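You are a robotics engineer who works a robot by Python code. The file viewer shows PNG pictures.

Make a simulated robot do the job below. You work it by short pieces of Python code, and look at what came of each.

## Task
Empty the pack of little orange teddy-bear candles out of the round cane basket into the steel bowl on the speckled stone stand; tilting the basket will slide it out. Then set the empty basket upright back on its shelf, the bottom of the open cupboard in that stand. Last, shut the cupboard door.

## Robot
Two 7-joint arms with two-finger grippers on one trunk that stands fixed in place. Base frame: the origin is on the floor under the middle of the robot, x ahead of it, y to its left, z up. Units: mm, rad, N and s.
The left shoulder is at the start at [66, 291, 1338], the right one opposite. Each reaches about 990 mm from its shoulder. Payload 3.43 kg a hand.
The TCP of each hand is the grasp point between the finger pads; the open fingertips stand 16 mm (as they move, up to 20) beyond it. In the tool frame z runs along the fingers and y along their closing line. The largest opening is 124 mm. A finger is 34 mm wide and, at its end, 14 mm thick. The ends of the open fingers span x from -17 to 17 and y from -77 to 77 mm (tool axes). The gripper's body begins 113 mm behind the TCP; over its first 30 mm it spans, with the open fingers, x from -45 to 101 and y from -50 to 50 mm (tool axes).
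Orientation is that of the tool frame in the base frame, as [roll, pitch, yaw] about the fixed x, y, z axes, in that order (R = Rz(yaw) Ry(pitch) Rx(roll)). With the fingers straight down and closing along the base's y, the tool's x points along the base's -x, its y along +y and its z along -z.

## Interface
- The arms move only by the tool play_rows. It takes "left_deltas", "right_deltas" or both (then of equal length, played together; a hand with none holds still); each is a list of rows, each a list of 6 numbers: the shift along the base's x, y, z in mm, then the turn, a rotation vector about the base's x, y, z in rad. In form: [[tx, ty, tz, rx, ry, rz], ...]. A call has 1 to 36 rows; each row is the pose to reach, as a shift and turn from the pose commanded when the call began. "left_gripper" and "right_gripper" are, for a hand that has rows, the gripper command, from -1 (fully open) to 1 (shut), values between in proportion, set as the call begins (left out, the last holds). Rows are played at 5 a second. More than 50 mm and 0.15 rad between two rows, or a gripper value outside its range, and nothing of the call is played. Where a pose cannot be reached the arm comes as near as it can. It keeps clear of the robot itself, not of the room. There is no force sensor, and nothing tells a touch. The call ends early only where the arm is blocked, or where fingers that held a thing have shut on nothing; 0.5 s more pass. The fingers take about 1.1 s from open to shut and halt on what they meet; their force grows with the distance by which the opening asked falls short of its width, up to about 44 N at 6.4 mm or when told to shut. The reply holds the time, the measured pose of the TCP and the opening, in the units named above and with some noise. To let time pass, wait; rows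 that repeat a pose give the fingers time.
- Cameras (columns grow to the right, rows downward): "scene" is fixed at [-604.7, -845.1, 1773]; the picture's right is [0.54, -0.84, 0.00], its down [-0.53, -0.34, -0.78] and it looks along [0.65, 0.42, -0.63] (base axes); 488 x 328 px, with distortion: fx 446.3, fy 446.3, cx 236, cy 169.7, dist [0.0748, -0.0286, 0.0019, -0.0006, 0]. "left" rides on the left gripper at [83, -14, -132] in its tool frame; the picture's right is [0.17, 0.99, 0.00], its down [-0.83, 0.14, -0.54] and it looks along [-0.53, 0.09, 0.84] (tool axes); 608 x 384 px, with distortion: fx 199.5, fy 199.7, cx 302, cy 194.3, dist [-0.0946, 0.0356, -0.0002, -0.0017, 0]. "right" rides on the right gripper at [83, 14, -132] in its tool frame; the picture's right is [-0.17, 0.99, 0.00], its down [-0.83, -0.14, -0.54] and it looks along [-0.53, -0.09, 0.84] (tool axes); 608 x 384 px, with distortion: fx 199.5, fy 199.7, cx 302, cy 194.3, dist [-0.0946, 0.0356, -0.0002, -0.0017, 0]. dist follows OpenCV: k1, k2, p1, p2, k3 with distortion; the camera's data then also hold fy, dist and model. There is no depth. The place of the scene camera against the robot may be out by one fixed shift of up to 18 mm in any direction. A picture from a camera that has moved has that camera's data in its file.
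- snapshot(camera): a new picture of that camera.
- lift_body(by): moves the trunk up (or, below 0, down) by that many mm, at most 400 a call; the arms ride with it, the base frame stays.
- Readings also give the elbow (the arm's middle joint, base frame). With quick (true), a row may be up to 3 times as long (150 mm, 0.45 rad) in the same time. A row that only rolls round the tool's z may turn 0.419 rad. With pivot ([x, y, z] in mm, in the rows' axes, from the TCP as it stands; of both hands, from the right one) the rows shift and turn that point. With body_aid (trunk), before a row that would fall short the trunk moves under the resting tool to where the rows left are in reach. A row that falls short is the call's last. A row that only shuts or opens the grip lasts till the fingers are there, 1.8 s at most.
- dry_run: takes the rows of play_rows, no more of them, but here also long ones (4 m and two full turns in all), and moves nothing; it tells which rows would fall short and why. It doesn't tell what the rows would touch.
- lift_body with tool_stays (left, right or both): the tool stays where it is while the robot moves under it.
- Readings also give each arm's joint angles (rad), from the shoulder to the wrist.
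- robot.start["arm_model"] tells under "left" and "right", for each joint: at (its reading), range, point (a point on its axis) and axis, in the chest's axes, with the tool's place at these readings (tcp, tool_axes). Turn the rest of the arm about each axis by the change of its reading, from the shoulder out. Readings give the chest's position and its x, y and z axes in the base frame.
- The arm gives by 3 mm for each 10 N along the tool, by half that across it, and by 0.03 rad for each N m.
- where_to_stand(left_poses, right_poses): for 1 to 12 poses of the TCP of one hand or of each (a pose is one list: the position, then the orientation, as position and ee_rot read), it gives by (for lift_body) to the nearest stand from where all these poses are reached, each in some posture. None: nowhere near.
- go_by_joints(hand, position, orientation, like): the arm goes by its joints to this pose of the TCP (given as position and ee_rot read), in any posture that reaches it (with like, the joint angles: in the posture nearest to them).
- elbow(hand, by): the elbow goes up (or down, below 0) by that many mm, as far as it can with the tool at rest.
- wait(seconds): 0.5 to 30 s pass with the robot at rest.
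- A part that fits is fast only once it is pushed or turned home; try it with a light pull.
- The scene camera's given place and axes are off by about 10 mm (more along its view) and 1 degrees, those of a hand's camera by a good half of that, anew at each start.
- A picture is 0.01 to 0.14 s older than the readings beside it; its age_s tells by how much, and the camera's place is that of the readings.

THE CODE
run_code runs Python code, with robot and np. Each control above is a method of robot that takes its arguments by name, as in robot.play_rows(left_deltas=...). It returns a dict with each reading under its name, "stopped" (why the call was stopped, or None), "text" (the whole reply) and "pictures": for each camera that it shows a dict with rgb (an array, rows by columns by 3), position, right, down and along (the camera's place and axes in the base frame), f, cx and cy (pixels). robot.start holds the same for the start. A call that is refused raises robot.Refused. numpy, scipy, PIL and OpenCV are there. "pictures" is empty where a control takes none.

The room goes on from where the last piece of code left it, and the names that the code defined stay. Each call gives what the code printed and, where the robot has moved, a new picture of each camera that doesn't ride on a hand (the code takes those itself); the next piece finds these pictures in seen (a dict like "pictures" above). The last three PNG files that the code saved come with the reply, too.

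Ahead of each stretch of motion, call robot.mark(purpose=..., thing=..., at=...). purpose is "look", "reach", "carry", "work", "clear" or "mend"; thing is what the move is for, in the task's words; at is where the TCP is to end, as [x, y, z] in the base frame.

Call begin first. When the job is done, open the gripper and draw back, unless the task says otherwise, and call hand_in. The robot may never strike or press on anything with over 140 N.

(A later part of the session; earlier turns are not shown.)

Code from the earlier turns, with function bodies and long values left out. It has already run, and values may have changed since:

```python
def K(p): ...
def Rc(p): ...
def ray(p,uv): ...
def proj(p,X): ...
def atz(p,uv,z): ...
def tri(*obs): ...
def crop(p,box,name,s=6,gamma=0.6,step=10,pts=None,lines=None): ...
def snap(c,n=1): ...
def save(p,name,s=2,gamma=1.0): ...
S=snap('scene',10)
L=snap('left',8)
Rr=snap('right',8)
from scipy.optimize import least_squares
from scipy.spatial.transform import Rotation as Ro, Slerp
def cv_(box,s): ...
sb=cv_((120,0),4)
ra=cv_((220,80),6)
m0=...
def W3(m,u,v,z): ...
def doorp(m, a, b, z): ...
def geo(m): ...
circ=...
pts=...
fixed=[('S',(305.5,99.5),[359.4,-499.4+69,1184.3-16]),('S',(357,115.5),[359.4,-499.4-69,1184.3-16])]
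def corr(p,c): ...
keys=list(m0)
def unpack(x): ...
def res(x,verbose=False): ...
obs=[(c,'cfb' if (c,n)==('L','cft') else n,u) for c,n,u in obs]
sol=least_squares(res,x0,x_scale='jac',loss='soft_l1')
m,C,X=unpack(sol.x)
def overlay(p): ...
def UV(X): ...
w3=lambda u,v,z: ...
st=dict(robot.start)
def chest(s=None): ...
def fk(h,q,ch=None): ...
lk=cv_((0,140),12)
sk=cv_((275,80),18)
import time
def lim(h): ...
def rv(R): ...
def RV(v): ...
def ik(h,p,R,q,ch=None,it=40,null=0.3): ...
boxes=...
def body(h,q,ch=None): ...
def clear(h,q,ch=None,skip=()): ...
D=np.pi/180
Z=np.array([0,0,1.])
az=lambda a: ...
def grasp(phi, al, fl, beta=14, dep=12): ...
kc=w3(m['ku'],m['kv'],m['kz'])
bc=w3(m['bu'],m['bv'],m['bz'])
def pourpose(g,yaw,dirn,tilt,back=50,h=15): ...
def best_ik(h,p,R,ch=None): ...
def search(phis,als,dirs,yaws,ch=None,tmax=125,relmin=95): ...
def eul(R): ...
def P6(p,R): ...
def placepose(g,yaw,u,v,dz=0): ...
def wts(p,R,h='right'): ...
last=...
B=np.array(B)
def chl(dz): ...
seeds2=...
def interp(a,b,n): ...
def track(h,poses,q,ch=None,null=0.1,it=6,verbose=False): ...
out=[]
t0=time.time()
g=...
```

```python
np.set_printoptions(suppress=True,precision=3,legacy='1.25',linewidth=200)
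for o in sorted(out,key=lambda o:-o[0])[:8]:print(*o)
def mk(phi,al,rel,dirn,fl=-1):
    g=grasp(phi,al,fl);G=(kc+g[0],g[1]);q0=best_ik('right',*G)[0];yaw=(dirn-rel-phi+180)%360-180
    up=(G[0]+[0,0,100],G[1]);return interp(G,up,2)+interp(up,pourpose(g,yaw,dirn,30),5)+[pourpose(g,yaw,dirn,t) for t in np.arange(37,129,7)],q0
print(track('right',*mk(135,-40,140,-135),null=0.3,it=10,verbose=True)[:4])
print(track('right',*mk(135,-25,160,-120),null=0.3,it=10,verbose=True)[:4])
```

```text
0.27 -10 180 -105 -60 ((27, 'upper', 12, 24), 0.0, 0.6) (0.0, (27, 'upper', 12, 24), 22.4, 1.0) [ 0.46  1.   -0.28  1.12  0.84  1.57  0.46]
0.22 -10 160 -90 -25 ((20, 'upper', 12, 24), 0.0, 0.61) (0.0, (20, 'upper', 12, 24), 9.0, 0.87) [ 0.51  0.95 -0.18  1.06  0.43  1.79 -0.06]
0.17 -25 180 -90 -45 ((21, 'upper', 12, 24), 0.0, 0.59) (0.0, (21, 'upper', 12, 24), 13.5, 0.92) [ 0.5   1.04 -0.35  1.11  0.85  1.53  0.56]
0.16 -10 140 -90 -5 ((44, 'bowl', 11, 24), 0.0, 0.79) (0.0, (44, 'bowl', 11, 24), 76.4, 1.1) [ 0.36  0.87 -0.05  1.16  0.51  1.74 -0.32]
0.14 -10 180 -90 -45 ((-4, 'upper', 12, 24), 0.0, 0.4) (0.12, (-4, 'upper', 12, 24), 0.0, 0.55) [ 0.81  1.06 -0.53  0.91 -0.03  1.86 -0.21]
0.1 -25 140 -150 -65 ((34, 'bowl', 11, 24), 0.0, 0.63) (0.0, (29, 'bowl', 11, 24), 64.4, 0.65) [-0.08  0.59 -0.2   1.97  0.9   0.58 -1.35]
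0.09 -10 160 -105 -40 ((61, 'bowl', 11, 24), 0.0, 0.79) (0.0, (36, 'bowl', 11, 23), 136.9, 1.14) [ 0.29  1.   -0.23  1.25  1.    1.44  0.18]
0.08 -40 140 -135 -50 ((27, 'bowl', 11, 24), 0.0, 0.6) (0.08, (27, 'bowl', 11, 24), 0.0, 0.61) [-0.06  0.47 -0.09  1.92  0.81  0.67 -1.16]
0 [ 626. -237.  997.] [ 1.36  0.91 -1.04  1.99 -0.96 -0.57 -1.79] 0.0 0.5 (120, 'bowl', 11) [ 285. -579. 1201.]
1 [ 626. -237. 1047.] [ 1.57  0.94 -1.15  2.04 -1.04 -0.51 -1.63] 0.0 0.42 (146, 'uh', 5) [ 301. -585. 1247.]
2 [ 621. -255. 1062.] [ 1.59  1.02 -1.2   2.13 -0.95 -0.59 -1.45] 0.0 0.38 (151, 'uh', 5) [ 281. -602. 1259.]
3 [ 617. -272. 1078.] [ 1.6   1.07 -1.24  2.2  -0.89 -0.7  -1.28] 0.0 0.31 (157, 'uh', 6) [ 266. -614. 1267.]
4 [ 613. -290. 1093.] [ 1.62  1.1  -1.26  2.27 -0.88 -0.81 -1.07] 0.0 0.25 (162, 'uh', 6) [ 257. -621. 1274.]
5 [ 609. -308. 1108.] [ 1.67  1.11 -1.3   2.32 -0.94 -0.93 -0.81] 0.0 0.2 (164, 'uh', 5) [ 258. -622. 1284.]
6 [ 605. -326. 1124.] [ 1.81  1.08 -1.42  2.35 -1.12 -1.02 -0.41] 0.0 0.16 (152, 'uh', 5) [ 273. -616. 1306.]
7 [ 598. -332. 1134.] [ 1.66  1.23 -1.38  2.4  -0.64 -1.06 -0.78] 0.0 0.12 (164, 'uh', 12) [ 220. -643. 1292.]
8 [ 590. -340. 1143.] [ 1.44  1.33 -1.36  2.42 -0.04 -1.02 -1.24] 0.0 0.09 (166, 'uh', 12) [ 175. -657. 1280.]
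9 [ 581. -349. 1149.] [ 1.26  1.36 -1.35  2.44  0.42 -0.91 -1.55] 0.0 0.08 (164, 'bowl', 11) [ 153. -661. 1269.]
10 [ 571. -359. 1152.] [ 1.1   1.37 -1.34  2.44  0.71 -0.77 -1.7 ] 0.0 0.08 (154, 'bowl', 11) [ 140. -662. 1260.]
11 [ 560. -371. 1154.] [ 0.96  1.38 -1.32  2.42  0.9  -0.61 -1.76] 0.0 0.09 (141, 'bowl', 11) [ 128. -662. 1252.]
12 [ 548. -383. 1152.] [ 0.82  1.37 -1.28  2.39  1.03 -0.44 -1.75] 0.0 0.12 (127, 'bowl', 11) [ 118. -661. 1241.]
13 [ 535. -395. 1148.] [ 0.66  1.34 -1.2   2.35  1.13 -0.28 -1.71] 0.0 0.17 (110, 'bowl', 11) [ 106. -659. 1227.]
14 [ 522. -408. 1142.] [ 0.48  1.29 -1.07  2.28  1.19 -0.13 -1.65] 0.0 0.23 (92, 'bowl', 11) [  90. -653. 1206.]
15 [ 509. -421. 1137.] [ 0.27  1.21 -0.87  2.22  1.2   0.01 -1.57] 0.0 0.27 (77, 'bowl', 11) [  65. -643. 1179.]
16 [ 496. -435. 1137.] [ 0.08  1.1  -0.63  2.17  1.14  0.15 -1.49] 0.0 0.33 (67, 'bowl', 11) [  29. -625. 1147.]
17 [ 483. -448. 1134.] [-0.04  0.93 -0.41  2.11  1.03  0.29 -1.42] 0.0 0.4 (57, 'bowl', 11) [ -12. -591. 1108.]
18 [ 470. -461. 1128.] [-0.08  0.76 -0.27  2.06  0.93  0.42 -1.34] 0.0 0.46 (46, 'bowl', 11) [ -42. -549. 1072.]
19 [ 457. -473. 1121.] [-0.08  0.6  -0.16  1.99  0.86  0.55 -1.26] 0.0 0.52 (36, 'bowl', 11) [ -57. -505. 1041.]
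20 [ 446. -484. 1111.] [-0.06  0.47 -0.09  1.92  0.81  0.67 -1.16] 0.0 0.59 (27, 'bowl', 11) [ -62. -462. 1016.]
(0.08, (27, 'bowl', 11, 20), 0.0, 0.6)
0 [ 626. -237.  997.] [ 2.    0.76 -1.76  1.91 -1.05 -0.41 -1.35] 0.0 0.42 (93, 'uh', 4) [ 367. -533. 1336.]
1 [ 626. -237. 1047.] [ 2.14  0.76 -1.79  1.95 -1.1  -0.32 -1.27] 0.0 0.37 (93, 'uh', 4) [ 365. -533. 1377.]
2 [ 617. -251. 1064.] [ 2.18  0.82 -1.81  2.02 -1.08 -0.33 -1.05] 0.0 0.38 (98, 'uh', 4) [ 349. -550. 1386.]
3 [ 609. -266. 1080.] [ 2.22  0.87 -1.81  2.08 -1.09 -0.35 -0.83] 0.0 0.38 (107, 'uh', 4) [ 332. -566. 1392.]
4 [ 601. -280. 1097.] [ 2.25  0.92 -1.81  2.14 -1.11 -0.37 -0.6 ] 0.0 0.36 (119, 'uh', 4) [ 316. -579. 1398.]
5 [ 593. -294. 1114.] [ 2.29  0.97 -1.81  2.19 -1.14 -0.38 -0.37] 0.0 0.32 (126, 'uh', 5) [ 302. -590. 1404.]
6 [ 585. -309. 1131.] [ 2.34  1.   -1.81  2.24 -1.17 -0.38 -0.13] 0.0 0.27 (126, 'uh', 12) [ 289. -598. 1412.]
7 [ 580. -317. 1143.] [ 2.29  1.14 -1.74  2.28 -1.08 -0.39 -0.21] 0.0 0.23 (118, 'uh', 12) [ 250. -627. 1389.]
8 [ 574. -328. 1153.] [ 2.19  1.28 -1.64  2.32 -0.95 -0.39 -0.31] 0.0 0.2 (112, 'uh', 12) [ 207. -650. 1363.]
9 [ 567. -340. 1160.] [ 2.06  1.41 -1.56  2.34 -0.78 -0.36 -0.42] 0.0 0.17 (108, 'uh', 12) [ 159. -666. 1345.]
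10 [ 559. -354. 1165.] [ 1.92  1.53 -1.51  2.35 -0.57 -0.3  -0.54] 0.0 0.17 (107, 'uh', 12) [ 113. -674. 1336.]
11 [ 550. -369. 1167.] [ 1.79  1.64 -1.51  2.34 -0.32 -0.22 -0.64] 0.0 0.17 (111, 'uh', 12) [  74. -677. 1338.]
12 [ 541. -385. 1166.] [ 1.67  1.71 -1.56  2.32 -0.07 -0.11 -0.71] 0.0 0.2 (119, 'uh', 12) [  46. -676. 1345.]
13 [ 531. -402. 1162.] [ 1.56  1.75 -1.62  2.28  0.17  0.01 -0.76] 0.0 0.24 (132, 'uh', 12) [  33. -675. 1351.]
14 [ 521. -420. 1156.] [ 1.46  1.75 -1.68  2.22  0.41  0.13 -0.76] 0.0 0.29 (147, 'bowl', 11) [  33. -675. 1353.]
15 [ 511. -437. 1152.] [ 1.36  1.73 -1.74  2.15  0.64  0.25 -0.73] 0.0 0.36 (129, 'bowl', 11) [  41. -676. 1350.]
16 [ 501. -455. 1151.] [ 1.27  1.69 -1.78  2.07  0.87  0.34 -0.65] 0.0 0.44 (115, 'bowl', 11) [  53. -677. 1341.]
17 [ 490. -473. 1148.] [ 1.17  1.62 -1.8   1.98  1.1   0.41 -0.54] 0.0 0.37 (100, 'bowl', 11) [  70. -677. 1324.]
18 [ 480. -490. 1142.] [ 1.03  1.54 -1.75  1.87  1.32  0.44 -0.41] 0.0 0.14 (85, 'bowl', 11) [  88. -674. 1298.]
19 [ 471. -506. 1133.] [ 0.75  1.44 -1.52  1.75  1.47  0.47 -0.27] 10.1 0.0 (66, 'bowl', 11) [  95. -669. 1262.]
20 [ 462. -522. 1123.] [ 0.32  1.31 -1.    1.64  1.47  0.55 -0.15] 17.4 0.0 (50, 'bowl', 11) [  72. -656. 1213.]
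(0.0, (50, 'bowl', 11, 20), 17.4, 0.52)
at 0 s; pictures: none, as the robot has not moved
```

```python
def clearvec(h,q,ch=None):
    Pn,rad=body(h,q,ch);U=UV(Pn);ds=[]
    for n,(a,b) in boxes.items():ds.append(np.linalg.norm(np.maximum(np.maximum(a-U,U-b),0),axis=1)-rad)
    rr=np.hypot(U[:,0]-m['bu'],U[:,1]-m['bv']);ds.append(np.hypot(np.maximum(rr-m['br'],0),np.maximum(np.maximum(U[:,2]-m['bz'],882-U[:,2]),0))-rad)
    return np.min(ds,0)
tl=[30,55,80,103,126]
def bask(q,g,ch=None):
    p,R,_,_=fk('right',q,ch);Rb=R@g[1].T;c=p-Rb@g[0];n=Rb[:,2];tilt=np.arccos(np.clip(n[2],-1,1))/D;d=np.r_[n[:2],0];d/=np.linalg.norm(d)
    l=-Z+n*n[2];l/=np.linalg.norm(l);lb_=Rb.T@l
    return tilt,np.arctan2(d[1],d[0])/D,np.arctan2(lb_[1],lb_[0])/D,c+l*m['kr'],d
def cost(x,fl,rel0):
    phi,al,rel=x[:3]/D;Q=x[3:].reshape(-1,7);g=grasp(phi,al,fl);lo,hi=lim('right')
    p,R,_,_=fk('right',Q[0]);r=list((p-kc-g[0])/3)+list(rv(R@g[1].T)*60)
    for t,q in zip(tl,Q[1:]):
        tilt,dirn,la_,lip,d=bask(q,g)
        r+=[(tilt-t)/1,((la_-phi-rel+180)%360-180)/(25 if t<40 else 8)]+list((lip-(bc-d*50+Z*(18+85*max(0,np.cos(t*D)))))/(25 if t<40 else 4))
    for q in Q:r+=list(np.maximum(0,0.35-np.minimum(q-lo,hi-q))*6)+list(np.maximum(0,55-clearvec('right',q))/15)
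    r+=list((np.diff(Q,axis=0)*[1,1,1,1,.7,.7,.4]).ravel())
    r+=[(phi-135)/12,max(0,-42-al)/2,max(0,al+5)/2,(rel-rel0)/10]
    return np.array(r)
t0=time.time();SOL=[]
for fl in (-1,1):
  for rel0,dirn,al in ((100,-120,-15),(130,-120,-30),(160,-105,-25),(190,-105,-25),(230,-120,-30)):
    g=grasp(135,al,-1);q=best_ik('right',kc+g[0],g[1])[0];Q=[q];yaw=(dirn-rel0-135+180)%360-180
    for t in tl:q=ik('right',*pourpose(g,yaw,dirn,t),q)[0];Q.append(q)
    Q=np.array(Q)
    if fl==1:Q[:,6]+=np.pi
    s=least_squares(cost,np.r_[np.array([135,al,rel0])*D,Q.ravel()],args=(fl,rel0),max_nfev=25);SOL.append((fl,s.x))
    print('fl',fl,'phi,al,rel',(s.x[:3]/D).round(),'cost',round(s.cost,2),round(time.time()-t0))
    g=grasp(*(s.x[:2]/D),fl)
    for q in s.x[3:].reshape(-1,7):print('   ',q.round(2),np.round(bask(q,g)[:3]),clear('right',q),fk('right',q)[2][3].round())
```

```text
fl -1 phi,al,rel [137.  -5. 111.] cost 4.71 2
    [ 2.14  0.42 -2.08  1.64 -1.14 -0.14 -1.19] [   0. -132. -132.] (66, 'panel', 12) [ 427. -423. 1379.]
    [ 2.21  1.14 -1.69  2.21 -1.15 -0.26 -0.97] [  30. -133. -114.] (140, 'uh', 6) [ 253. -627. 1376.]
    [ 1.61  1.69 -1.31  2.2  -0.58  0.46 -1.79] [  55.  -99. -112.] (139, 'uh', 9) [  55. -677. 1351.]
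    [ 0.87  1.74 -1.2   2.05  0.36  0.66 -1.61] [  80. -108. -112.] (118, 'bowl', 11) [  61. -675. 1376.]
    [ 0.27  1.52 -0.93  1.87  1.06  0.68 -1.39] [ 103. -119. -112.] (62, 'bowl', 11) [  79. -674. 1289.]
    [-0.04  1.07 -0.5   1.83  1.14  0.69 -1.34] [ 126. -138. -104.] (34, 'bowl', 11) [   6. -621. 1147.]
fl -1 phi,al,rel [137. -16. 134.] cost 3.12 5
    [ 1.92  0.66 -1.75  1.77 -1.15 -0.4  -1.37] [  0. 158. 158.] (98, 'panel', 12) [ 390. -500. 1311.]
    [ 1.93  1.17 -1.37  2.26 -1.15 -0.4  -0.8 ] [  30. -128.  -97.] (140, 'uh', 12) [ 244. -634. 1333.]
    [ 1.32  1.73 -1.08  2.22 -0.42  0.48 -1.4 ] [ 55. -93. -89.] (136, 'uh', 12) [  50. -675. 1370.]
    [ 0.62  1.78 -1.03  2.15  0.58  0.41 -1.18] [  80. -113.  -89.] (137, 'bowl', 11) [  72. -673. 1395.]
    [ 0.06  1.52 -0.74  2.04  1.14  0.38 -1.16] [ 103. -128.  -89.] (80, 'bowl', 11) [  74. -674. 1289.]
    [-0.1   1.02 -0.39  1.89  1.14  0.61 -1.04] [ 126. -139.  -85.] (44, 'bowl', 11) [ -12. -612. 1137.]
fl -1 phi,al,rel [136. -13. 161.] cost 2.21 7
    [ 2.08  0.55 -1.98  1.73 -1.08 -0.28 -1.24] [   0. -134. -134.] (85, 'panel', 12) [ 410. -467. 1357.]
    [ 2.39  1.04 -1.8   2.17 -1.16 -0.04 -0.41] [  30. -110.  -67.] (126, 'uh', 12) [ 273. -608. 1417.]
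    [ 1.95  1.48 -1.36  2.17 -0.88  0.28 -0.73] [  55. -102.  -64.] (91, 'uh', 12) [ 133. -671. 1342.]
    [ 1.25  1.7  -1.13  1.97 -0.17  0.73 -0.79] [  80. -100.  -64.] (105, 'uh', 12) [  62. -676. 1361.]
    [ 0.59  1.55 -0.87  1.59  0.76  1.13 -0.27] [103. -97. -63.] (72, 'upper', 12) [  93. -675. 1308.]
    [ 0.16  1.16 -0.37  1.41  1.13  1.14  0.08] [ 126. -111.  -63.] (67, 'bowl', 11) [  54. -638. 1170.]
fl -1 phi,al,rel [135. -22. 191.] cost 1.99 9
    [ 2.13  0.64 -2.11  1.85 -0.83 -0.36 -1.27] [ 0. 10. 10.] (97, 'uh', 4) [ 392. -497. 1369.]
    [ 2.52  0.95 -1.95  2.17 -1.15  0.   -0.06] [ 30. -97. -38.] (125, 'uh', 12) [ 285. -588. 1453.]
    [ 2.17  1.34 -1.53  2.07 -1.02  0.21 -0.23] [  55. -100.  -35.] (74, 'uh', 12) [ 185. -658. 1361.]
    [ 1.58  1.61 -1.24  1.94 -0.47  0.54 -0.3 ] [  80. -104.  -34.] (71, 'uh', 9) [  87. -677. 1340.]
    [ 0.91  1.61 -1.06  1.67  0.4   0.94  0.03] [ 103. -103.  -34.] (55, 'upper', 12) [  86. -677. 1335.]
    [ 0.4   1.31 -0.69  1.34  1.14  1.03  0.59] [ 126. -111.  -34.] (55, 'upper', 12) [  89. -657. 1218.]
fl -1 phi,al,rel [134. -31. 227.] cost 1.69 12
    [ 2.15  0.71 -2.22  1.92 -0.56 -0.45 -1.37] [ 0. 28. 28.] (92, 'uh', 4) [ 373. -524. 1369.]
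    [ 2.64  0.72 -2.18  2.02 -1.15  0.15  0.35] [ 30. -86.  -3.] (118, 'uh', 12) [ 322. -525. 1509.]
    [ 2.49  1.07 -1.95  1.82 -1.12  0.33  0.22] [ 55. -97.   0.] (54, 'uh', 9) [ 257. -614. 1428.]
    [ 2.21  1.51 -1.75  1.94 -0.75 -0.03  0.69] [  80. -143.    0.] (53, 'uh', 9) [ 123. -673. 1344.]
    [ 1.79  1.71 -1.74  1.89 -0.02  0.35  0.53] [ 103. -136.    1.] (89, 'upper', 12) [  43. -676. 1336.]
    [ 1.4   1.61 -1.95  1.71  1.    0.44  0.76] [ 126. -141.    1.] (76, 'bowl', 12) [  73. -677. 1319.]
fl 1 phi,al,rel [137.  -5. 113.] cost 4.7 14
    [ 2.15  0.42 -2.08  1.63 -1.13 -0.14  1.95] [   0. -132. -132.] (103, 'counter', 13) [ 427. -422. 1380.]
    [ 2.23  1.12 -1.71  2.21 -1.15 -0.25  2.21] [  30. -132. -112.] (139, 'uh', 6) [ 257. -624. 1381.]
    [ 1.64  1.69 -1.33  2.2  -0.6   0.46  1.38] [  55.  -98. -111.] (138, 'uh', 9) [  56. -677. 1349.]
    [ 0.9   1.75 -1.21  2.06  0.35  0.63  1.55] [  80. -109. -111.] (93, 'bowl', 12) [  59. -675. 1377.]
    [ 0.29  1.53 -0.95  1.9   1.06  0.63  1.75] [ 103. -121. -110.] (54, 'bowl', 12) [  80. -674. 1294.]
    [-0.04  1.07 -0.51  1.86  1.14  0.65  1.77] [ 126. -141. -103.] (36, 'bowl', 11) [   4. -621. 1147.]
fl 1 phi,al,rel [137. -14. 134.] cost 3.01 16
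    [ 1.97  0.62 -1.82  1.75 -1.14 -0.36  1.81] [  0. 178. 178.] (101, 'counter', 13) [ 398. -488. 1325.]
    [ 1.99  1.17 -1.43  2.25 -1.16 -0.33  2.34] [  30. -126.  -96.] (145, 'uh', 6) [ 246. -633. 1343.]
    [ 1.37  1.71 -1.08  2.21 -0.49  0.47  1.75] [ 55. -94. -89.] (134, 'uh', 9) [  55. -676. 1365.]
    [ 0.66  1.79 -1.03  2.14  0.53  0.42  1.97] [  80. -113.  -89.] (129, 'bowl', 12) [  69. -672. 1397.]
    [ 0.1   1.54 -0.78  2.04  1.13  0.38  1.99] [ 103. -129.  -89.] (83, 'bowl', 11) [  78. -675. 1299.]
    [-0.1   1.03 -0.41  1.91  1.14  0.59  2.05] [ 126. -141.  -85.] (44, 'bowl', 11) [ -10. -614. 1140.]
fl 1 phi,al,rel [136. -12. 159.] cost 2.41 18
    [ 2.07  0.54 -1.96  1.72 -1.11 -0.28  1.9 ] [   0. -136. -136.] (101, 'counter', 13) [ 412. -464. 1354.]
    [ 2.37  1.06 -1.78  2.18 -1.16 -0.03  2.66] [  30. -109.  -70.] (141, 'uh', 5) [ 269. -612. 1411.]
    [ 1.91  1.47 -1.33  2.18 -0.87  0.21  2.44] [  55. -107.  -66.] (116, 'uh', 9) [ 136. -671. 1340.]
    [ 1.16  1.75 -1.13  2.1   0.    0.44  2.44] [  80. -114.  -66.] (137, 'uh', 9) [  50. -675. 1375.]
    [ 0.39  1.71 -0.94  1.9   0.96  0.58  2.66] [ 103. -120.  -66.] (119, 'bowl', 11) [  86. -676. 1363.]
    [-0.2   1.24 -0.32  1.8   1.15  0.64  2.66] [ 126. -134.  -66.] (65, 'bowl', 11) [  15. -652. 1211.]
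fl 1 phi,al,rel [136. -14. 181.] cost 3.77 21
    [ 2.11  0.55 -2.03  1.76 -1.02 -0.28  1.91] [   0. -122. -122.] (101, 'counter', 13) [ 409. -468. 1366.]
    [ 2.47  1.07 -1.85  2.2  -1.16  0.15  2.68] [ 30. -89. -50.] (149, 'uh', 6) [ 258. -614. 1427.]
    [ 2.06  1.36 -1.41  2.03 -1.04  0.36  2.65] [ 55. -98. -44.] (81, 'uh', 9) [ 179. -660. 1351.]
    [ 1.38  1.64 -1.12  1.95 -0.36  0.6   2.69] [  80. -108.  -46.] (83, 'uh', 9) [  78. -677. 1347.]
    [ 0.47  1.74 -1.04  2.22  0.98 -0.11  2.72] [ 103. -151.  -47.] (133, 'bowl', 11) [  81. -675. 1375.]
    [-0.21  1.09 -0.34  2.17  1.16  0.12  2.37] [ 126. -170.  -44.] (78, 'bowl', 11) [ -17. -627. 1168.]
fl 1 phi,al,rel [135. -19. 207.] cost 8.43 24
    [ 2.18  0.58 -2.16  1.82 -0.85 -0.31  1.92] [  0. -45. -45.] (98, 'bowl', 12) [ 401. -479. 1384.]
    [ 2.63  1.06 -2.03  2.24 -1.17  0.3   2.71] [ 30. -64. -24.] (163, 'uh', 6) [ 247. -612. 1455.]
    [ 2.33  1.22 -1.71  1.88 -1.19  0.58  2.69] [ 55. -78. -20.] (54, 'uh', 9) [ 222. -641. 1388.]
    [ 1.3   1.47 -0.82  1.76 -0.81  0.71  2.75] [ 80. -99. -27.] (44, 'uh', 9) [ 130. -671. 1314.]
    [ 0.55  1.23  0.03  1.45 -0.97  0.95  2.68] [ 103. -107.  -18.] (73, 'upper', 11) [ 116. -654. 1217.]
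    [-0.16  0.36  0.57  2.16 -0.11  0.17  2.69] [ 126. -171.  -19.] (83, 'bowl', 11) [-102. -443. 1026.]
at 0 s; pictures: none, as the robot has not moved
```

```python
boxes['uh']=([20,230,1360],[540,316,1400])
print(UV(atz(C['S'],sb((1272,57))[0],1380)))
g=grasp(133,-24,-1);G=(kc+g[0],g[1]);PG=(G[0]-130*G[1][:,2],G[1])
qg=ik('right',*PG,[2.1,0.7,-1.9,1.85,-0.9,-0.36,-1.27],null=0)[0];print(qg,PG)
q0=np.array(st['right_joint angles'])
for s in np.linspace(0,1,11):
    q=q0+(qg-q0)*s;p,R,ps,_=fk('right',q);print(p.round(),R[:,2].round(2),clear('right',q),ps[3].round())
# placing check
for dz in (-370,-400):
  for yaw in (0,-20,-40):
    for u in (180,250):
        s=ik('right',*placepose(g,yaw,u,160),[1,0.3,-1,0.8,0,0,-1.5],chl(dz),it=100);print(dz,yaw,u,s[0].round(2),round(s[1]),round(s[2],2),clear('right',s[0],chl(dz)),fk('right',s[0],chl(dz))[2][3].round())
```

```text
[  33.364  257.136 1380.   ]
[ 2.263  0.806 -1.882  2.155 -1.142 -0.323 -1.071] (array([ 569.361, -249.896, 1062.164]), array([[ 0.601,  0.662,  0.448],
       [ 0.695, -0.71 ,  0.116],
       [ 0.395,  0.242, -0.886]]))
[ 359. -499. 1184.] [-0. -0. -1.] (159, 'uh', 11) [  94. -552. 1621.]
[ 359. -524. 1163.] [ 0.11  0.09 -0.99] (154, 'uh', 11) [  51. -597. 1573.]
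[ 365. -529. 1131.] [ 0.2   0.17 -0.97] (164, 'uh', 11) [  27. -633. 1513.]
[ 380. -513. 1095.] [ 0.26  0.25 -0.93] (169, 'bowl', 13) [  26. -658. 1449.]
[ 405. -479. 1063.] [ 0.29  0.32 -0.9 ] (130, 'bowl', 13) [  48. -673. 1390.]
[ 434. -432. 1039.] [ 0.3   0.38 -0.88] (103, 'bowl', 13) [  88. -676. 1344.]
[ 463. -379. 1026.] [ 0.29  0.4  -0.87] (90, 'bowl', 13) [ 142. -669. 1315.]
[ 490. -328. 1023.] [ 0.29  0.39 -0.87] (96, 'bowl', 13) [ 202. -652. 1307.]
[ 515. -287. 1028.] [ 0.31  0.34 -0.89] (121, 'bowl', 13) [ 261. -625. 1321.]
[ 540. -260. 1040.] [ 0.36  0.24 -0.9 ] (147, 'uh', 4) [ 311. -589. 1356.]
[ 569. -250. 1062.] [ 0.45  0.12 -0.89] (130, 'uh', 4) [ 347. -547. 1407.]
-370 0 180 [ 1.03  0.77 -1.69  1.12  0.06 -0.23 -2.28] 0 0.72 (-25, 'wr', 7) [ 274. -537.  702.]
-370 0 250 [ 1.1   0.66 -1.69  1.04 -0.02 -0.27 -2.24] 0 0.76 (-19, 'wr', 5) [ 307. -500.  691.]
-370 -20 180 [ 0.98  0.69 -1.53  1.13 -0.   -0.48 -2.07] 0 0.93 (-4, 'wr', 6) [ 274. -512.  682.]
-370 -20 250 [ 1.06  0.56 -1.53  1.01 -0.08 -0.5  -2.03] 0 0.96 (5, 'wr', 5) [ 309. -469.  671.]
-370 -40 180 [ 0.98  0.58 -1.38  1.04 -0.1  -0.67 -1.83] 0 0.98 (11, 'wr', 5) [ 287. -475.  662.]
-370 -40 250 [ 1.06  0.42 -1.38  0.87 -0.16 -0.66 -1.82] 0 0.83 (32, 'wr', 4) [ 323. -421.  655.]
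-400 0 180 [ 1.04  0.86 -1.66  1.28  0.04 -0.3  -2.3 ] 0 0.7 (-33, 'wr', 7) [ 271. -561.  693.]
-400 0 250 [ 1.12  0.74 -1.67  1.21 -0.05 -0.35 -2.25] 0 0.75 (-33, 'wr', 5) [ 306. -528.  680.]
-400 -20 180 [ 0.99  0.77 -1.5   1.29 -0.02 -0.55 -2.07] 0 0.93 (-14, 'wr', 6) [ 272. -537.  669.]
-400 -20 250 [ 1.07  0.65 -1.51  1.19 -0.11 -0.59 -2.03] 0 0.97 (-14, 'wr', 5) [ 309. -497.  656.]
-400 -40 180 [ 0.98  0.66 -1.36  1.21 -0.13 -0.76 -1.82] 0 1.06 (-3, 'wr', 5) [ 285. -502.  646.]
-400 -40 250 [ 1.06  0.51 -1.36  1.07 -0.21 -0.77 -1.8 ] 0 0.92 (7, 'wr', 4) [ 322. -453.  636.]
at 0 s; pictures: none, as the robot has not moved
```

```python
def upd(r,show=True):
    for k,v in r.items():
        if k not in('pictures','text'):st[k]=v
    if show:print(r['text'])
    return r
def pose(h): return np.array(st[h+'_position'],float),Ro.from_euler('xyz',st[h+'_ee_rot']).as_matrix()
fl_=lambda a:[float(x) for x in a]
PG=(G[0]-160*G[1][:,2],G[1]);qg=ik('right',*PG,[2.1,0.7,-1.9,1.85,-0.9,-0.36,-1.27],null=0)[0];print(qg)
robot.mark(purpose='reach',thing='round cane basket',at=fl_(G[0]))
r=upd(robot.go_by_joints(hand='right',position=fl_(PG[0]),orientation=fl_(eul(PG[1])),like=fl_(qg)))
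cmd={'right':PG,'left':pose('left')}
R1=snap('right',4);save(R1,'a.png',2,0.7)
```

```text
[ 2.323  0.828 -1.858  2.212 -1.193 -0.272 -1.021]
clock: 6.3
left_position: [381.8, 373.7, 1291.4]
left_ee_rot: [3.141, 0.0, 3.141]
left_width: 123.8
left_joint angles: [0.223, 2.342, 0.7, 2.201, -1.34, 0.826, 2.662]
left_elbow: [145.2, 553.0, 1609.8]
right_position: [556.2, -254.6, 1090.1]
right_ee_rot: [2.874, -0.408, 0.858]
right_width: 123.9
right_joint angles: [2.274, 0.84, -1.789, 2.21, -1.234, -0.281, -1.028]
right_elbow: [337.1, -555.8, 1411.5]
trunk travel left (down, up): [-490.0, 101.0]
chest position: [48.5, -0.1, 1345.2]
chest axes: [[0.9147, 0.0, -0.404], [0.0, 1.0, 0.0001], [0.404, 0.0, 0.9147]]
at 6 s; pictures: scene, a.png
```

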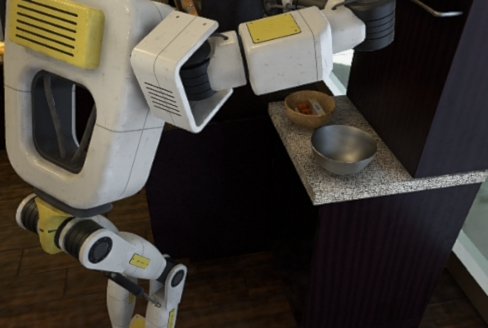

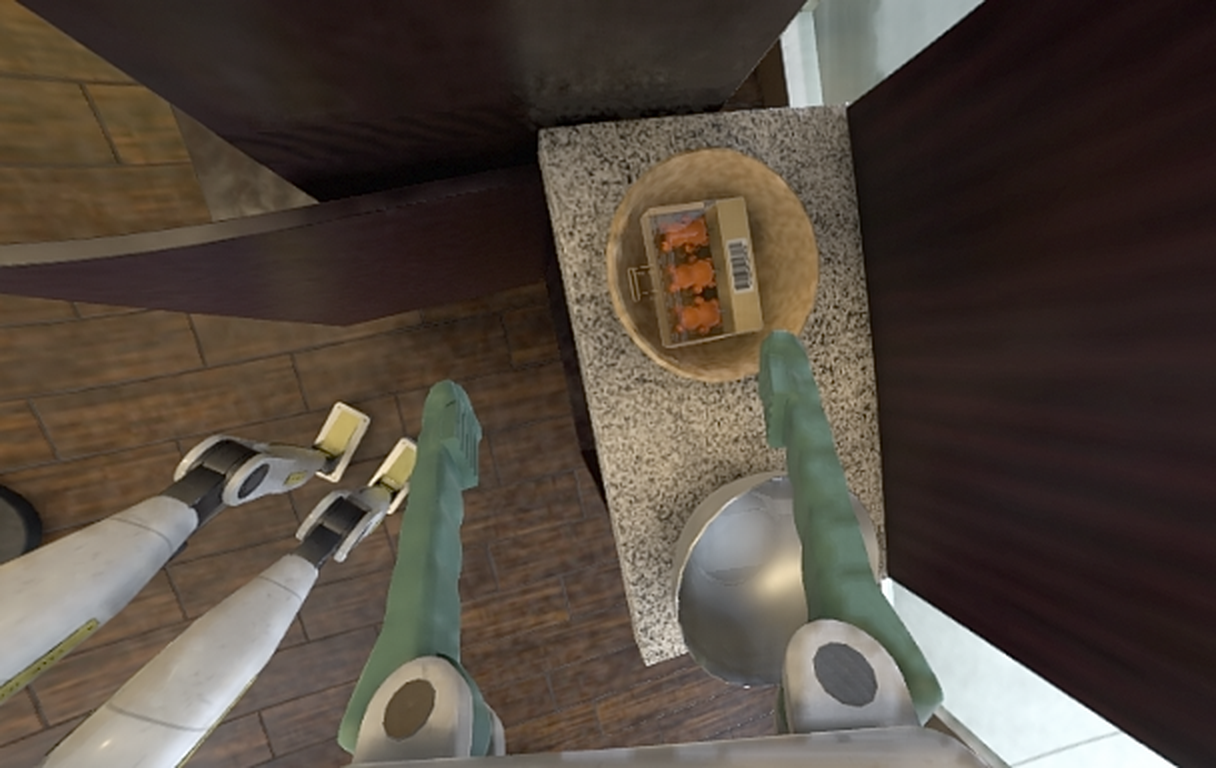

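```python
R1=snap('right',8);S1=snap('scene',8)
crop(R1,(295,65,420,200),'a.png',9,0.7)
crop(R1,(260,40,470,350),'b.png',4,0.6,step=20,lines=overlay(R1)[-2:])
crop(S1,(275,80,345,135),'c.png',18,0.7,step=10)
```

```text
at 6 s; pictures: a.png, b.png, c.png
```

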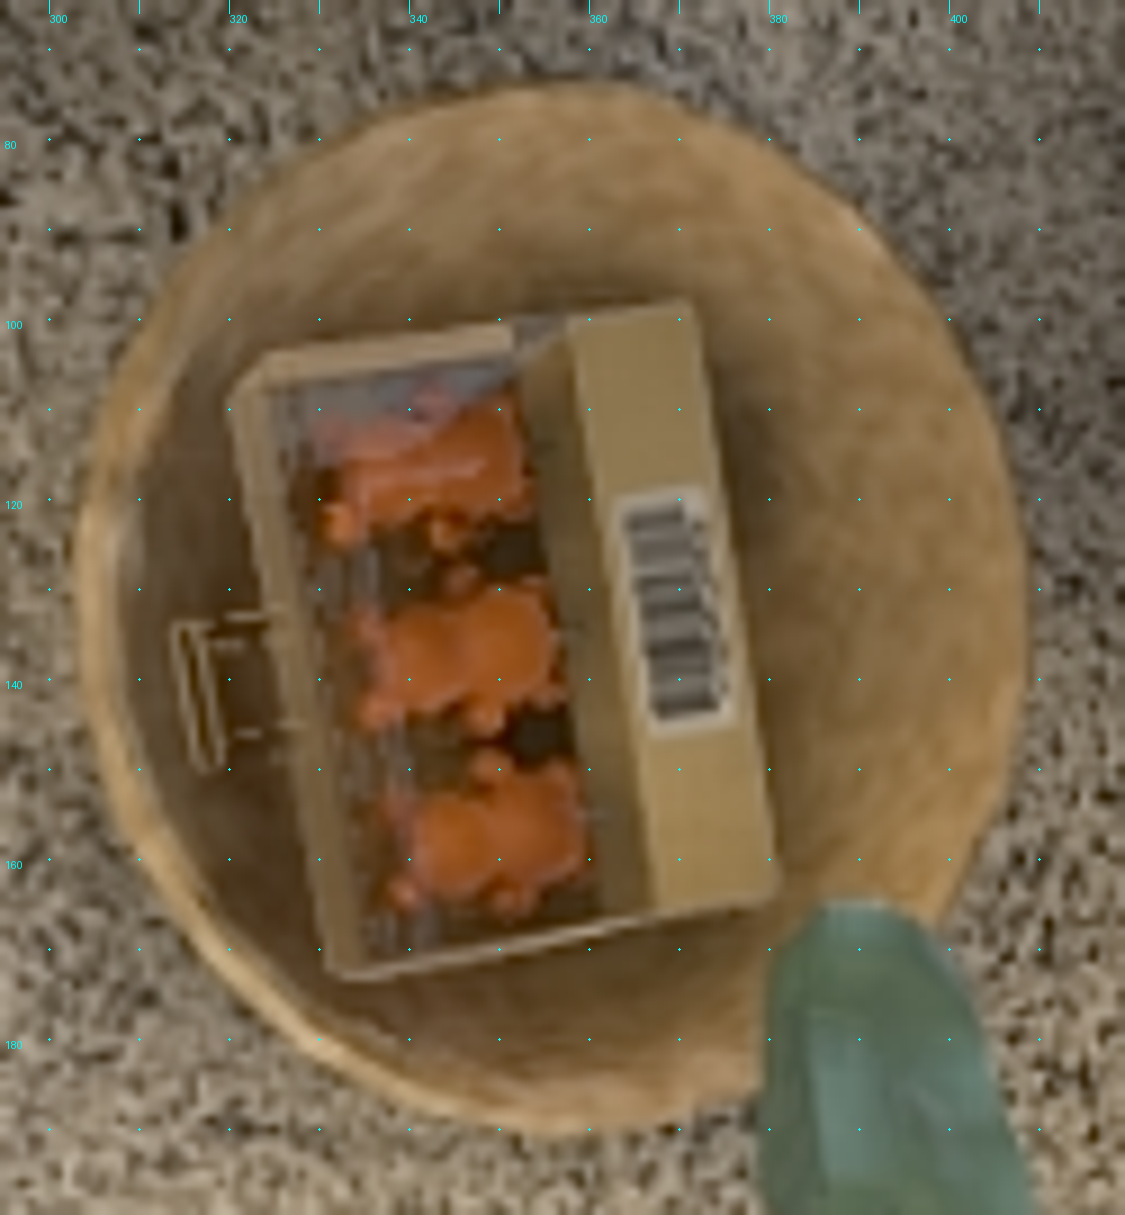

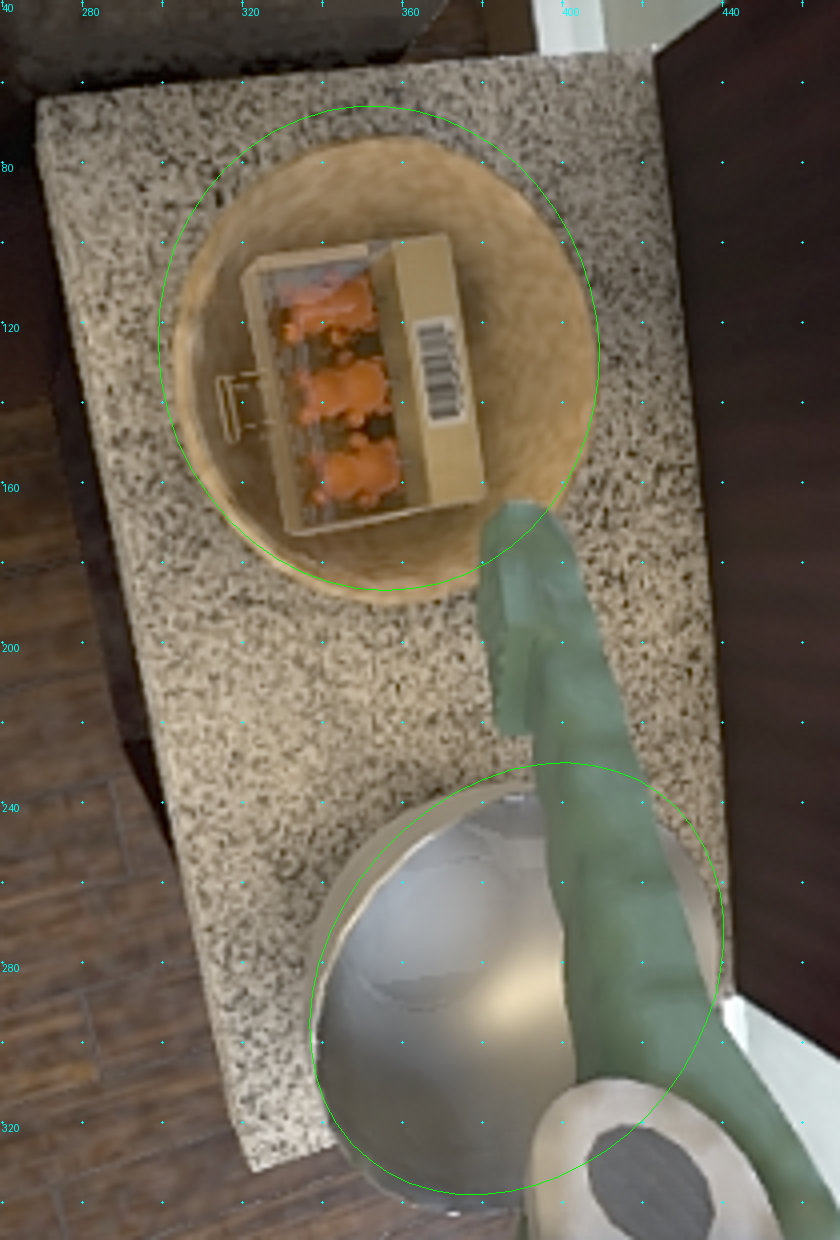

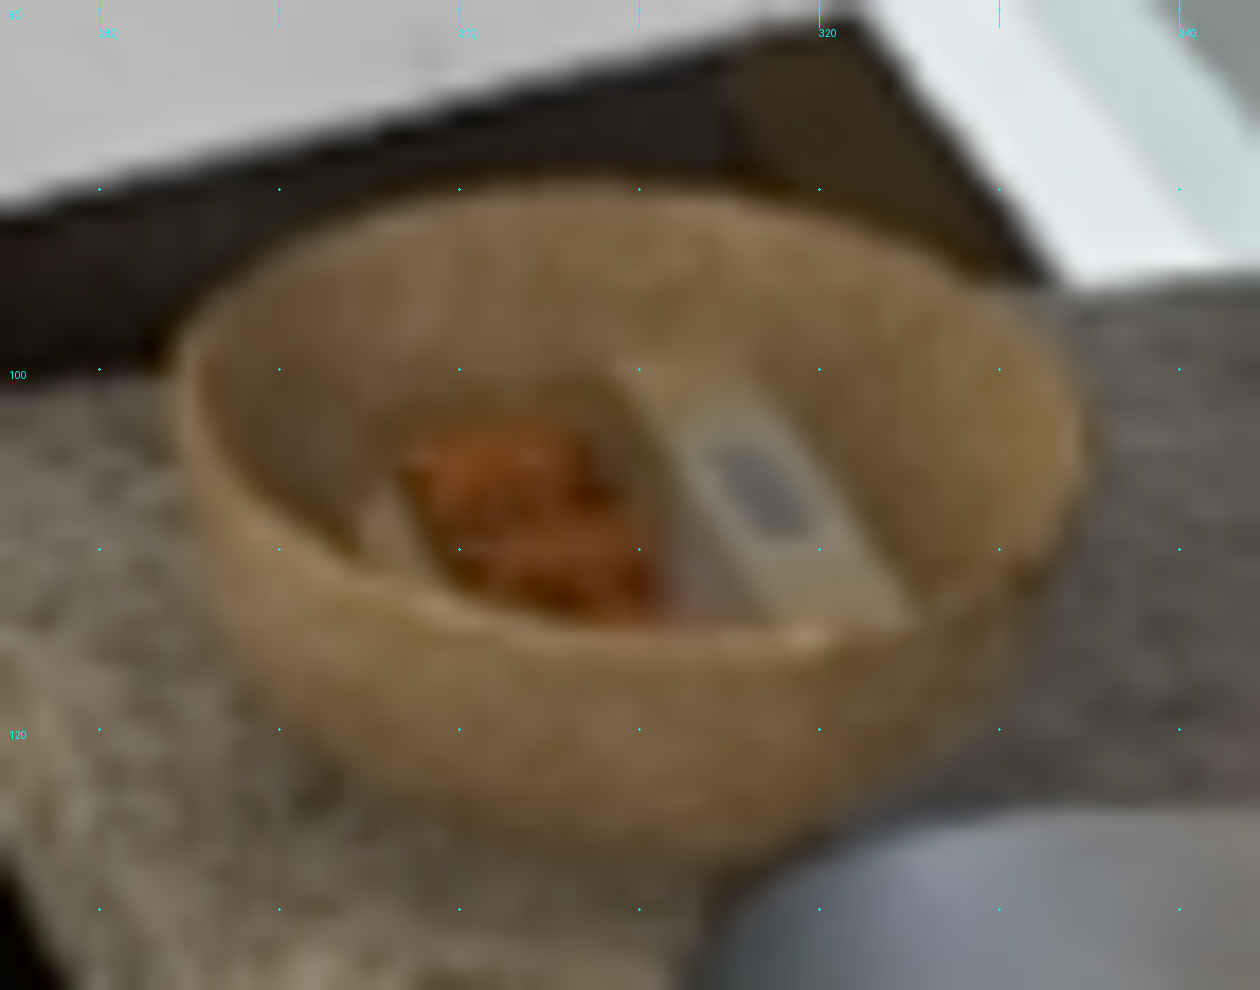

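```python
qa=cv_((295,65),9);qb=cv_((260,40),4)
cams=dict(S=S,R=Rr,L=L,R1=R1);grp=dict(S=0,R=1,L=2,R1=1);sg=[(12,.017),(4,.008),(4,.008)]
def corr(p,c):
    q=dict(p);R0=Rc(p);R=R0@RV(c[3:]);q['position']=p['position']+R0@c[:3];q['right'],q['down'],q['along']=R.T;return q
def unpack(x):
    m=dict(zip(keys,x));n=len(keys)
    return m,{k:corr(cams[k],x[n+6*grp[k]:n+6*grp[k]+6]) for k in cams},x[n+18:].reshape(-1,3)
def res(x,verbose=False):
    m,C,X=unpack(x);g=geo(m);r=[]
    for c,n,us in obs:
        a,b=g[n];rr=[]
        for uv in us:
            o,d=ray(C[c],uv);nn=np.cross(a-o,b-o);nn/=np.linalg.norm(nn);rr.append(d@nn*C[c]['f'])
        r+=rr
        if verbose and np.abs(rr).max()>.8:print(c,n,np.round(rr,1))
    for c,n,us in circ:
        ce=W3(m,m[n+'u'],m[n+'v'],m[n+'z']);rr=[]
        for uv in us:
            q=atz(C[c],uv,ce[2]);e=q-ce;dist=np.linalg.norm(e);q2=ce+e/dist*m[n+'r']
            rr.append(np.sign(dist-m[n+'r'])*np.linalg.norm(proj(C[c],q2)[0]-uv))
        r+=rr
        if verbose:print(c,n,np.round(rr,1))
    for (n,o,_),Xi in zip(pts,X):
        for c,uv in o:
            r+=list(proj(C[c],Xi)[0]-uv)
            if verbose:print(n,c,np.round(r[-2:],1))
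    for c,uv,Xi in fixed:r+=list((proj(C[c],Xi)[0]-uv)*.5)
    n=len(keys)
    for i in range(3):
        c=x[n+6*i:n+6*i+6];r+=list(c[:3]/sg[i][0]*.6)+list(c[3:]/sg[i][1]*.6)
    r+=[(m[k]-m0[k])/(200 if k not in('wt',) else 2) for k in keys]
    return np.array(r)
circ.append(('R1','k',qa((570,81),(750,130),(870,220),(985,400),(1029,620),(985,830),(730,1105),(560,1137),(380,1098),(230,990),(115,800),(73,600),(110,370),(230,210),(400,112))))
circ.append(('R1','b',qb((313,1040),(345,915),(420,833),(510,794),(360,1170),(450,1214))))
obs+= [('R1','cfar',qb((40,98),(330,72),(650,49))),('R1','cft',qb((40,98),(252,1172))),('R1','cst',qb((252,1172),(335,1146))),('R1','cfb',qb((35,150),(130,640),(228,1110))),('R1','ufb',qb((655,60),(705,520),(734,992))),('R1','usb',qb((734,992)))]
h2=cv_((0,0),2)
obs+=[('R1','dti',h2((0,266),(250,230),(530,180))),('R1','dto',h2((0,245),(215,220))),('R1','dei',h2((0,296),(345,325))),('R1','dbi',h2((345,325),(415,310))),('R1','sv',h2((14,0),(315,200))),('R1','uv',h2((890,578),(1180,765)))]
pts[0]=('label',pts[0][1]+[('R1',qa((672,611))[0])],pts[0][2])
pts+=[('pk1',[('L',lk((280,460))[0]),('R',ra((897,945))[0]),('R1',qa((779,895))[0])],[675,-363,935]),('pk2',[('L',lk((880,762))[0]),('S',sk((730,360))[0]),('R1',qa((691,298))[0])],[750,-288,935]),
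('pk3',[('S',sk((365,490))[0]),('R1',qa((240,375))[0])],[690,-225,900]),('pk4',[('L',lk((385,322))[0]),('R1',qa((590,932))[0])],[650,-330,900])][:3]
def refit():
    global sol,m,C,X,kc,bc,CC
    x0=np.r_[[m[k] for k in keys],np.zeros(18),np.ravel([p[2] for p in pts])]
    sol=least_squares(res,x0,x_scale='jac',loss='soft_l1',max_nfev=20);m,C,X=unpack(sol.x);res(sol.x,True)
    sd=np.sqrt(np.diag(np.linalg.inv(sol.jac.T@sol.jac)))*.6
    CC=sol.x[len(keys):len(keys)+18].reshape(3,6)
    print(', '.join(f'{k}={v:.3f}' if k in('th','da') else f'{k}={v:.1f}±{s:.0f}' for (k,v),s in zip(m.items(),sd)));print(CC);print(UV(X))
    kc=w3(m['ku'],m['kv'],m['kz']);bc=w3(m['bu'],m['bv'],m['bz']);print(kc,bc)
refit()
for z in (890,900,910):print('tab',UV(atz(C['R1'],qa((172,625))[0],z)),UV(atz(C['R1'],qa((197,770))[0],z)))
print('inner rim',np.linalg.norm((atz(C['R1'],qa((122,690))[0],m['kz'])-kc)))
```

```text
S cfb [ 0.1  0.3 -1.3]
S cfar [0.1 1.5]
S usb [-0.5  0.9]
S ff [-1.   1.1 -0.3]
S dti [-0.2  1.5  0.3]
R dbi [ 0.4 -1.5]
L ff [-0.5 -1. ]
R1 dti [-0.5  0.9  0. ]
R1 dto [-0.9 -0.1]
S b [-0.7  0.1  0.6  0.2  0.6 -0.4 -0.3  0.1]
S k [0.5 0.1 0.  0.4 0.5 0.3 0.1 0.6]
R b [-0.3 -0.7  0.2  0.1 -0.1 -0.5 -0.8 -0.3]
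R k [-0.2 -0.3  0.3  0.2  0.5  0.1  0.9  0. ]
L k [-0.2 -0.   0.1 -0.1  0.6 -0.1 -0.1  0.9]
R1 k [-0.1  0.2  0.2 -0.1 -0.1 -0.7 -0.  -0.2  0.  -0.1 -0.5 -0.1  0.7 -0.4 -1.1]
R1 b [-0.6  1.3  1.1 -0.4  0.3  1.7]
label S [-0.   0.8]
label R [ 0.3 -0.1]
label L [-0.2  0.2]
label R1 [ 0.1 -0.2]
foot1 R [0.  0.4]
foot1 L [ 0.1 -0.4]
foot2 R [-0.  -0.1]
foot2 L [-0.   0.1]
pk1 L [-0.2  0.2]
pk1 R [-0.5  0.5]
pk1 R1 [-0.7 -0.1]
pk2 L [0.2 0.7]
pk2 S [ 0.2 -0.5]
pk2 R1 [-0.2  0.5]
pk3 S [-1.1  0.2]
pk3 R1 [ 0.4 -0. ]
ox=336.6±1, oy=-498.8±1, th=0.790, H=887.8±3, t=48.9±2, W=534.6±3, Du=312.5±2, uu=4.7±2, u0=3.5±3, v0=30.2±2, zf=112.3±9, wt=17.6±1, vb=520.2±8, hu=513.3±3, hv=14.9±2, da=-0.035, dw=526.9±3, dzt=838.8±4, dzb=105.8±8, dt=16.0±1, bu=117.6±1, bv=120.7±1, br=98.7±1, bz=971.5±3, ku=386.5±2, kv=107.6±1, kr=89.0±1, kz=958.6±3, Us=550.9±3, Vs=-236.9±2
[[ 6.807  0.345 -0.943 -0.006 -0.013 -0.006]
 [-4.501 -4.33  -5.367 -0.001  0.012 -0.003]
 [-2.524  2.103  9.198 -0.003  0.002  0.01 ]]
[[ 387.569  136.339  937.651]
 [  82.324 -401.213   24.509]
 [ 303.617 -625.601   20.402]
 [ 332.157  149.809  935.689]
 [ 442.9    151.57   934.022]
 [ 446.77    72.299  908.281]]
[ 685.072 -299.989  958.633] [ 505.088 -500.246  971.548]
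tab [405.235  54.698 890.   ] [376.162  54.427 890.   ]
tab [403.878  51.903 900.   ] [375.623  51.64  900.   ]
tab [402.521  49.109 910.   ] [375.083  48.853 910.   ]
inner rim 82.17318498919717
at 6 s; pictures: none, as the robot has not moved
```

```python
sil=[('S',sk((172,430),(187,520),(208,600),(240,680),(300,740),(400,795),(520,845),(680,868))),('S',sk((1088,450),(1075,530),(1045,610),(1010,690),(950,765),(870,820))),('L',lk((330,205),(500,185),(700,215),(900,300),(1080,440),(1155,580),(1150,660),(1090,755),(1030,810)))]
for c,us in sil:
    print(c,[(int(dz),round(min(np.linalg.norm((atz(C[c],uv,m['kz']-dz)-kc)[:2]) for uv in us),1)) for dz in (0,5,10,15,20,30,40,50,60,70)])
def rows(h,poses,base=None):
    p0,R0=base or cmd[h];return [fl_(np.r_[p-p0,rv(R@R0.T)]) for p,R in poses]
def dry(h,poses): return robot.dry_run(**{h+'_deltas':rows(h,poses)})['text']
def grasp(phi,al,fl,beta=15,dep=12):
    r=az(phi);t=np.cross(Z,r);up=Z*np.cos(beta*D)+r*np.sin(beta*D);n=r*np.cos(beta*D)-Z*np.sin(beta*D)
    z=-up*np.cos(al*D)+t*np.sin(al*D);y=n*fl
    return r*(m['kr']-2.8)-up*dep,np.c_[np.cross(y,z),y,z]
g=grasp(133,-24,-1);G=(kc+g[0],g[1]);up=(G[0]+[0,0,90],G[1])
for rel in (170,185,200,215):
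    for dirn in (-105,-120,-135):
        yaw=(dirn-rel-133+180)%360-180
        path=[G,up]+[pourpose(g,yaw,dirn,t) for t in (30,45,60,75,90,100,110,120,130,140)]
        print(rel,dirn,yaw,dry('right',path)[:150])
```

```text
S [(0, 90.5), (5, 89.2), (10, 88.7), (15, 88.4), (20, 86.3), (30, 84.4), (40, 80.4), (50, 76.5), (60, 63.7), (70, 51.9)]
S [(0, 88.2), (5, 89.1), (10, 88.4), (15, 88.0), (20, 87.8), (30, 85.0), (40, 83.2), (50, 79.5), (60, 71.8), (70, 63.6)]
L [(0, 90.6), (5, 88.8), (10, 87.7), (15, 85.4), (20, 83.3), (30, 81.2), (40, 81.1), (50, 74.3), (60, 62.0), (70, 49.8)]
170 -105 -48 every row is in reach
170 -120 -63 right hand would fall short: row 11 (row 11: joint 5 at its end (1 is at the shoulder); short by 20.0 mm and 0.122 rad; another posture of the arm rea
170 -135 -78 right hand would fall short: row 11 (row 11: joint 5 at its end (1 is at the shoulder); short by 27.0 mm and 0.175 rad; another posture of the arm rea
185 -105 -63 every row is in reach
185 -120 -78 every row is in reach
185 -135 -93 right hand would fall short: row 11 (row 11: joint 3, 5 at its end (1 is at the shoulder); short by 13.0 mm and 0.087 rad; another posture of the arm 
200 -105 -78 every row is in reach
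200 -120 -93 every row is in reach
200 -135 -108 right hand would fall short: row 12 (row 12: joint 5 at its end (1 is at the shoulder); short by 27.0 mm and 0.175 rad; another posture of the arm rea
215 -105 -93 every row is in reach
215 -120 -108 every row is in reach
215 -135 -123 every row is in reach
at 6 s; pictures: scene
```

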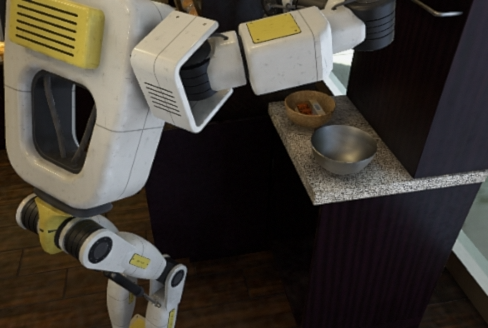

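```python
def ease(a,b,n):
    w=rv(b[1]@a[1].T);ss=np.linspace(0,1,n+1)[1:];ss=.5-.5*np.cos(np.pi*ss)
    return [(a[0]+(b[0]-a[0])*s,RV(w*s)@a[1]) for s in ss]
def play(h,poses,width=None,**kw):
    a={h+'_deltas':rows(h,poses)}
    if width is not None:a[h+'_gripper']=float(1-2*width/124)
    r=upd(robot.play_rows(**a,**kw));cmd[h]=poses[-1];p,R=pose(h)
    print('stopped',r['stopped'],'err',(p-cmd[h][0]).round(1),rv(R@cmd[h][1].T).round(3));return r
g=grasp(133,-24,-1,12,13);G=(kc+g[0],g[1]);print(G)
robot.mark(purpose='reach',thing='round cane basket',at=fl_(G[0]))
r=play('right',ease(cmd['right'],G,10),40)
R2=corr(snap('right',3),CC[1]);crop(R2,(100,0,608,384),'a.png',3,0.7,step=0,lines=overlay(R2)[-1:],pts=proj(R2,pose('right')[0]))
```

```text
(array([ 628.14 , -238.937,  945.917]), array([[ 0.61 ,  0.667,  0.427],
       [ 0.685, -0.715,  0.138],
       [ 0.398,  0.208, -0.894]]))
clock: 8.8
left_position: [381.8, 373.9, 1291.5]
left_ee_rot: [3.141, 0.0, 3.141]
left_width: 123.8
left_joint angles: [0.223, 2.342, 0.7, 2.201, -1.34, 0.824, 2.662]
left_elbow: [145.2, 553.0, 1609.8]
right_position: [628.3, -238.5, 946.5]
right_ee_rot: [2.915, -0.409, 0.842]
right_width: 40.4
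right_joint angles: [1.979, 0.723, -1.883, 1.831, -0.911, -0.4, -1.354]
right_elbow: [375.2, -522.5, 1325.4]
right joints allow a turn about the tool's z of: [4.538, -1.92]
trunk travel left (down, up): [-490.0, 101.0]
chest position: [48.4, 0.1, 1345.5]
chest axes: [[0.9149, 0.0, -0.4036], [0.0, 1.0, -0.0001], [0.4036, 0.0001, 0.9149]]
stopped None err [0.2 0.4 0.6] [0.001 0.001 0.   ]
at 9 s; pictures: scene, a.png
```

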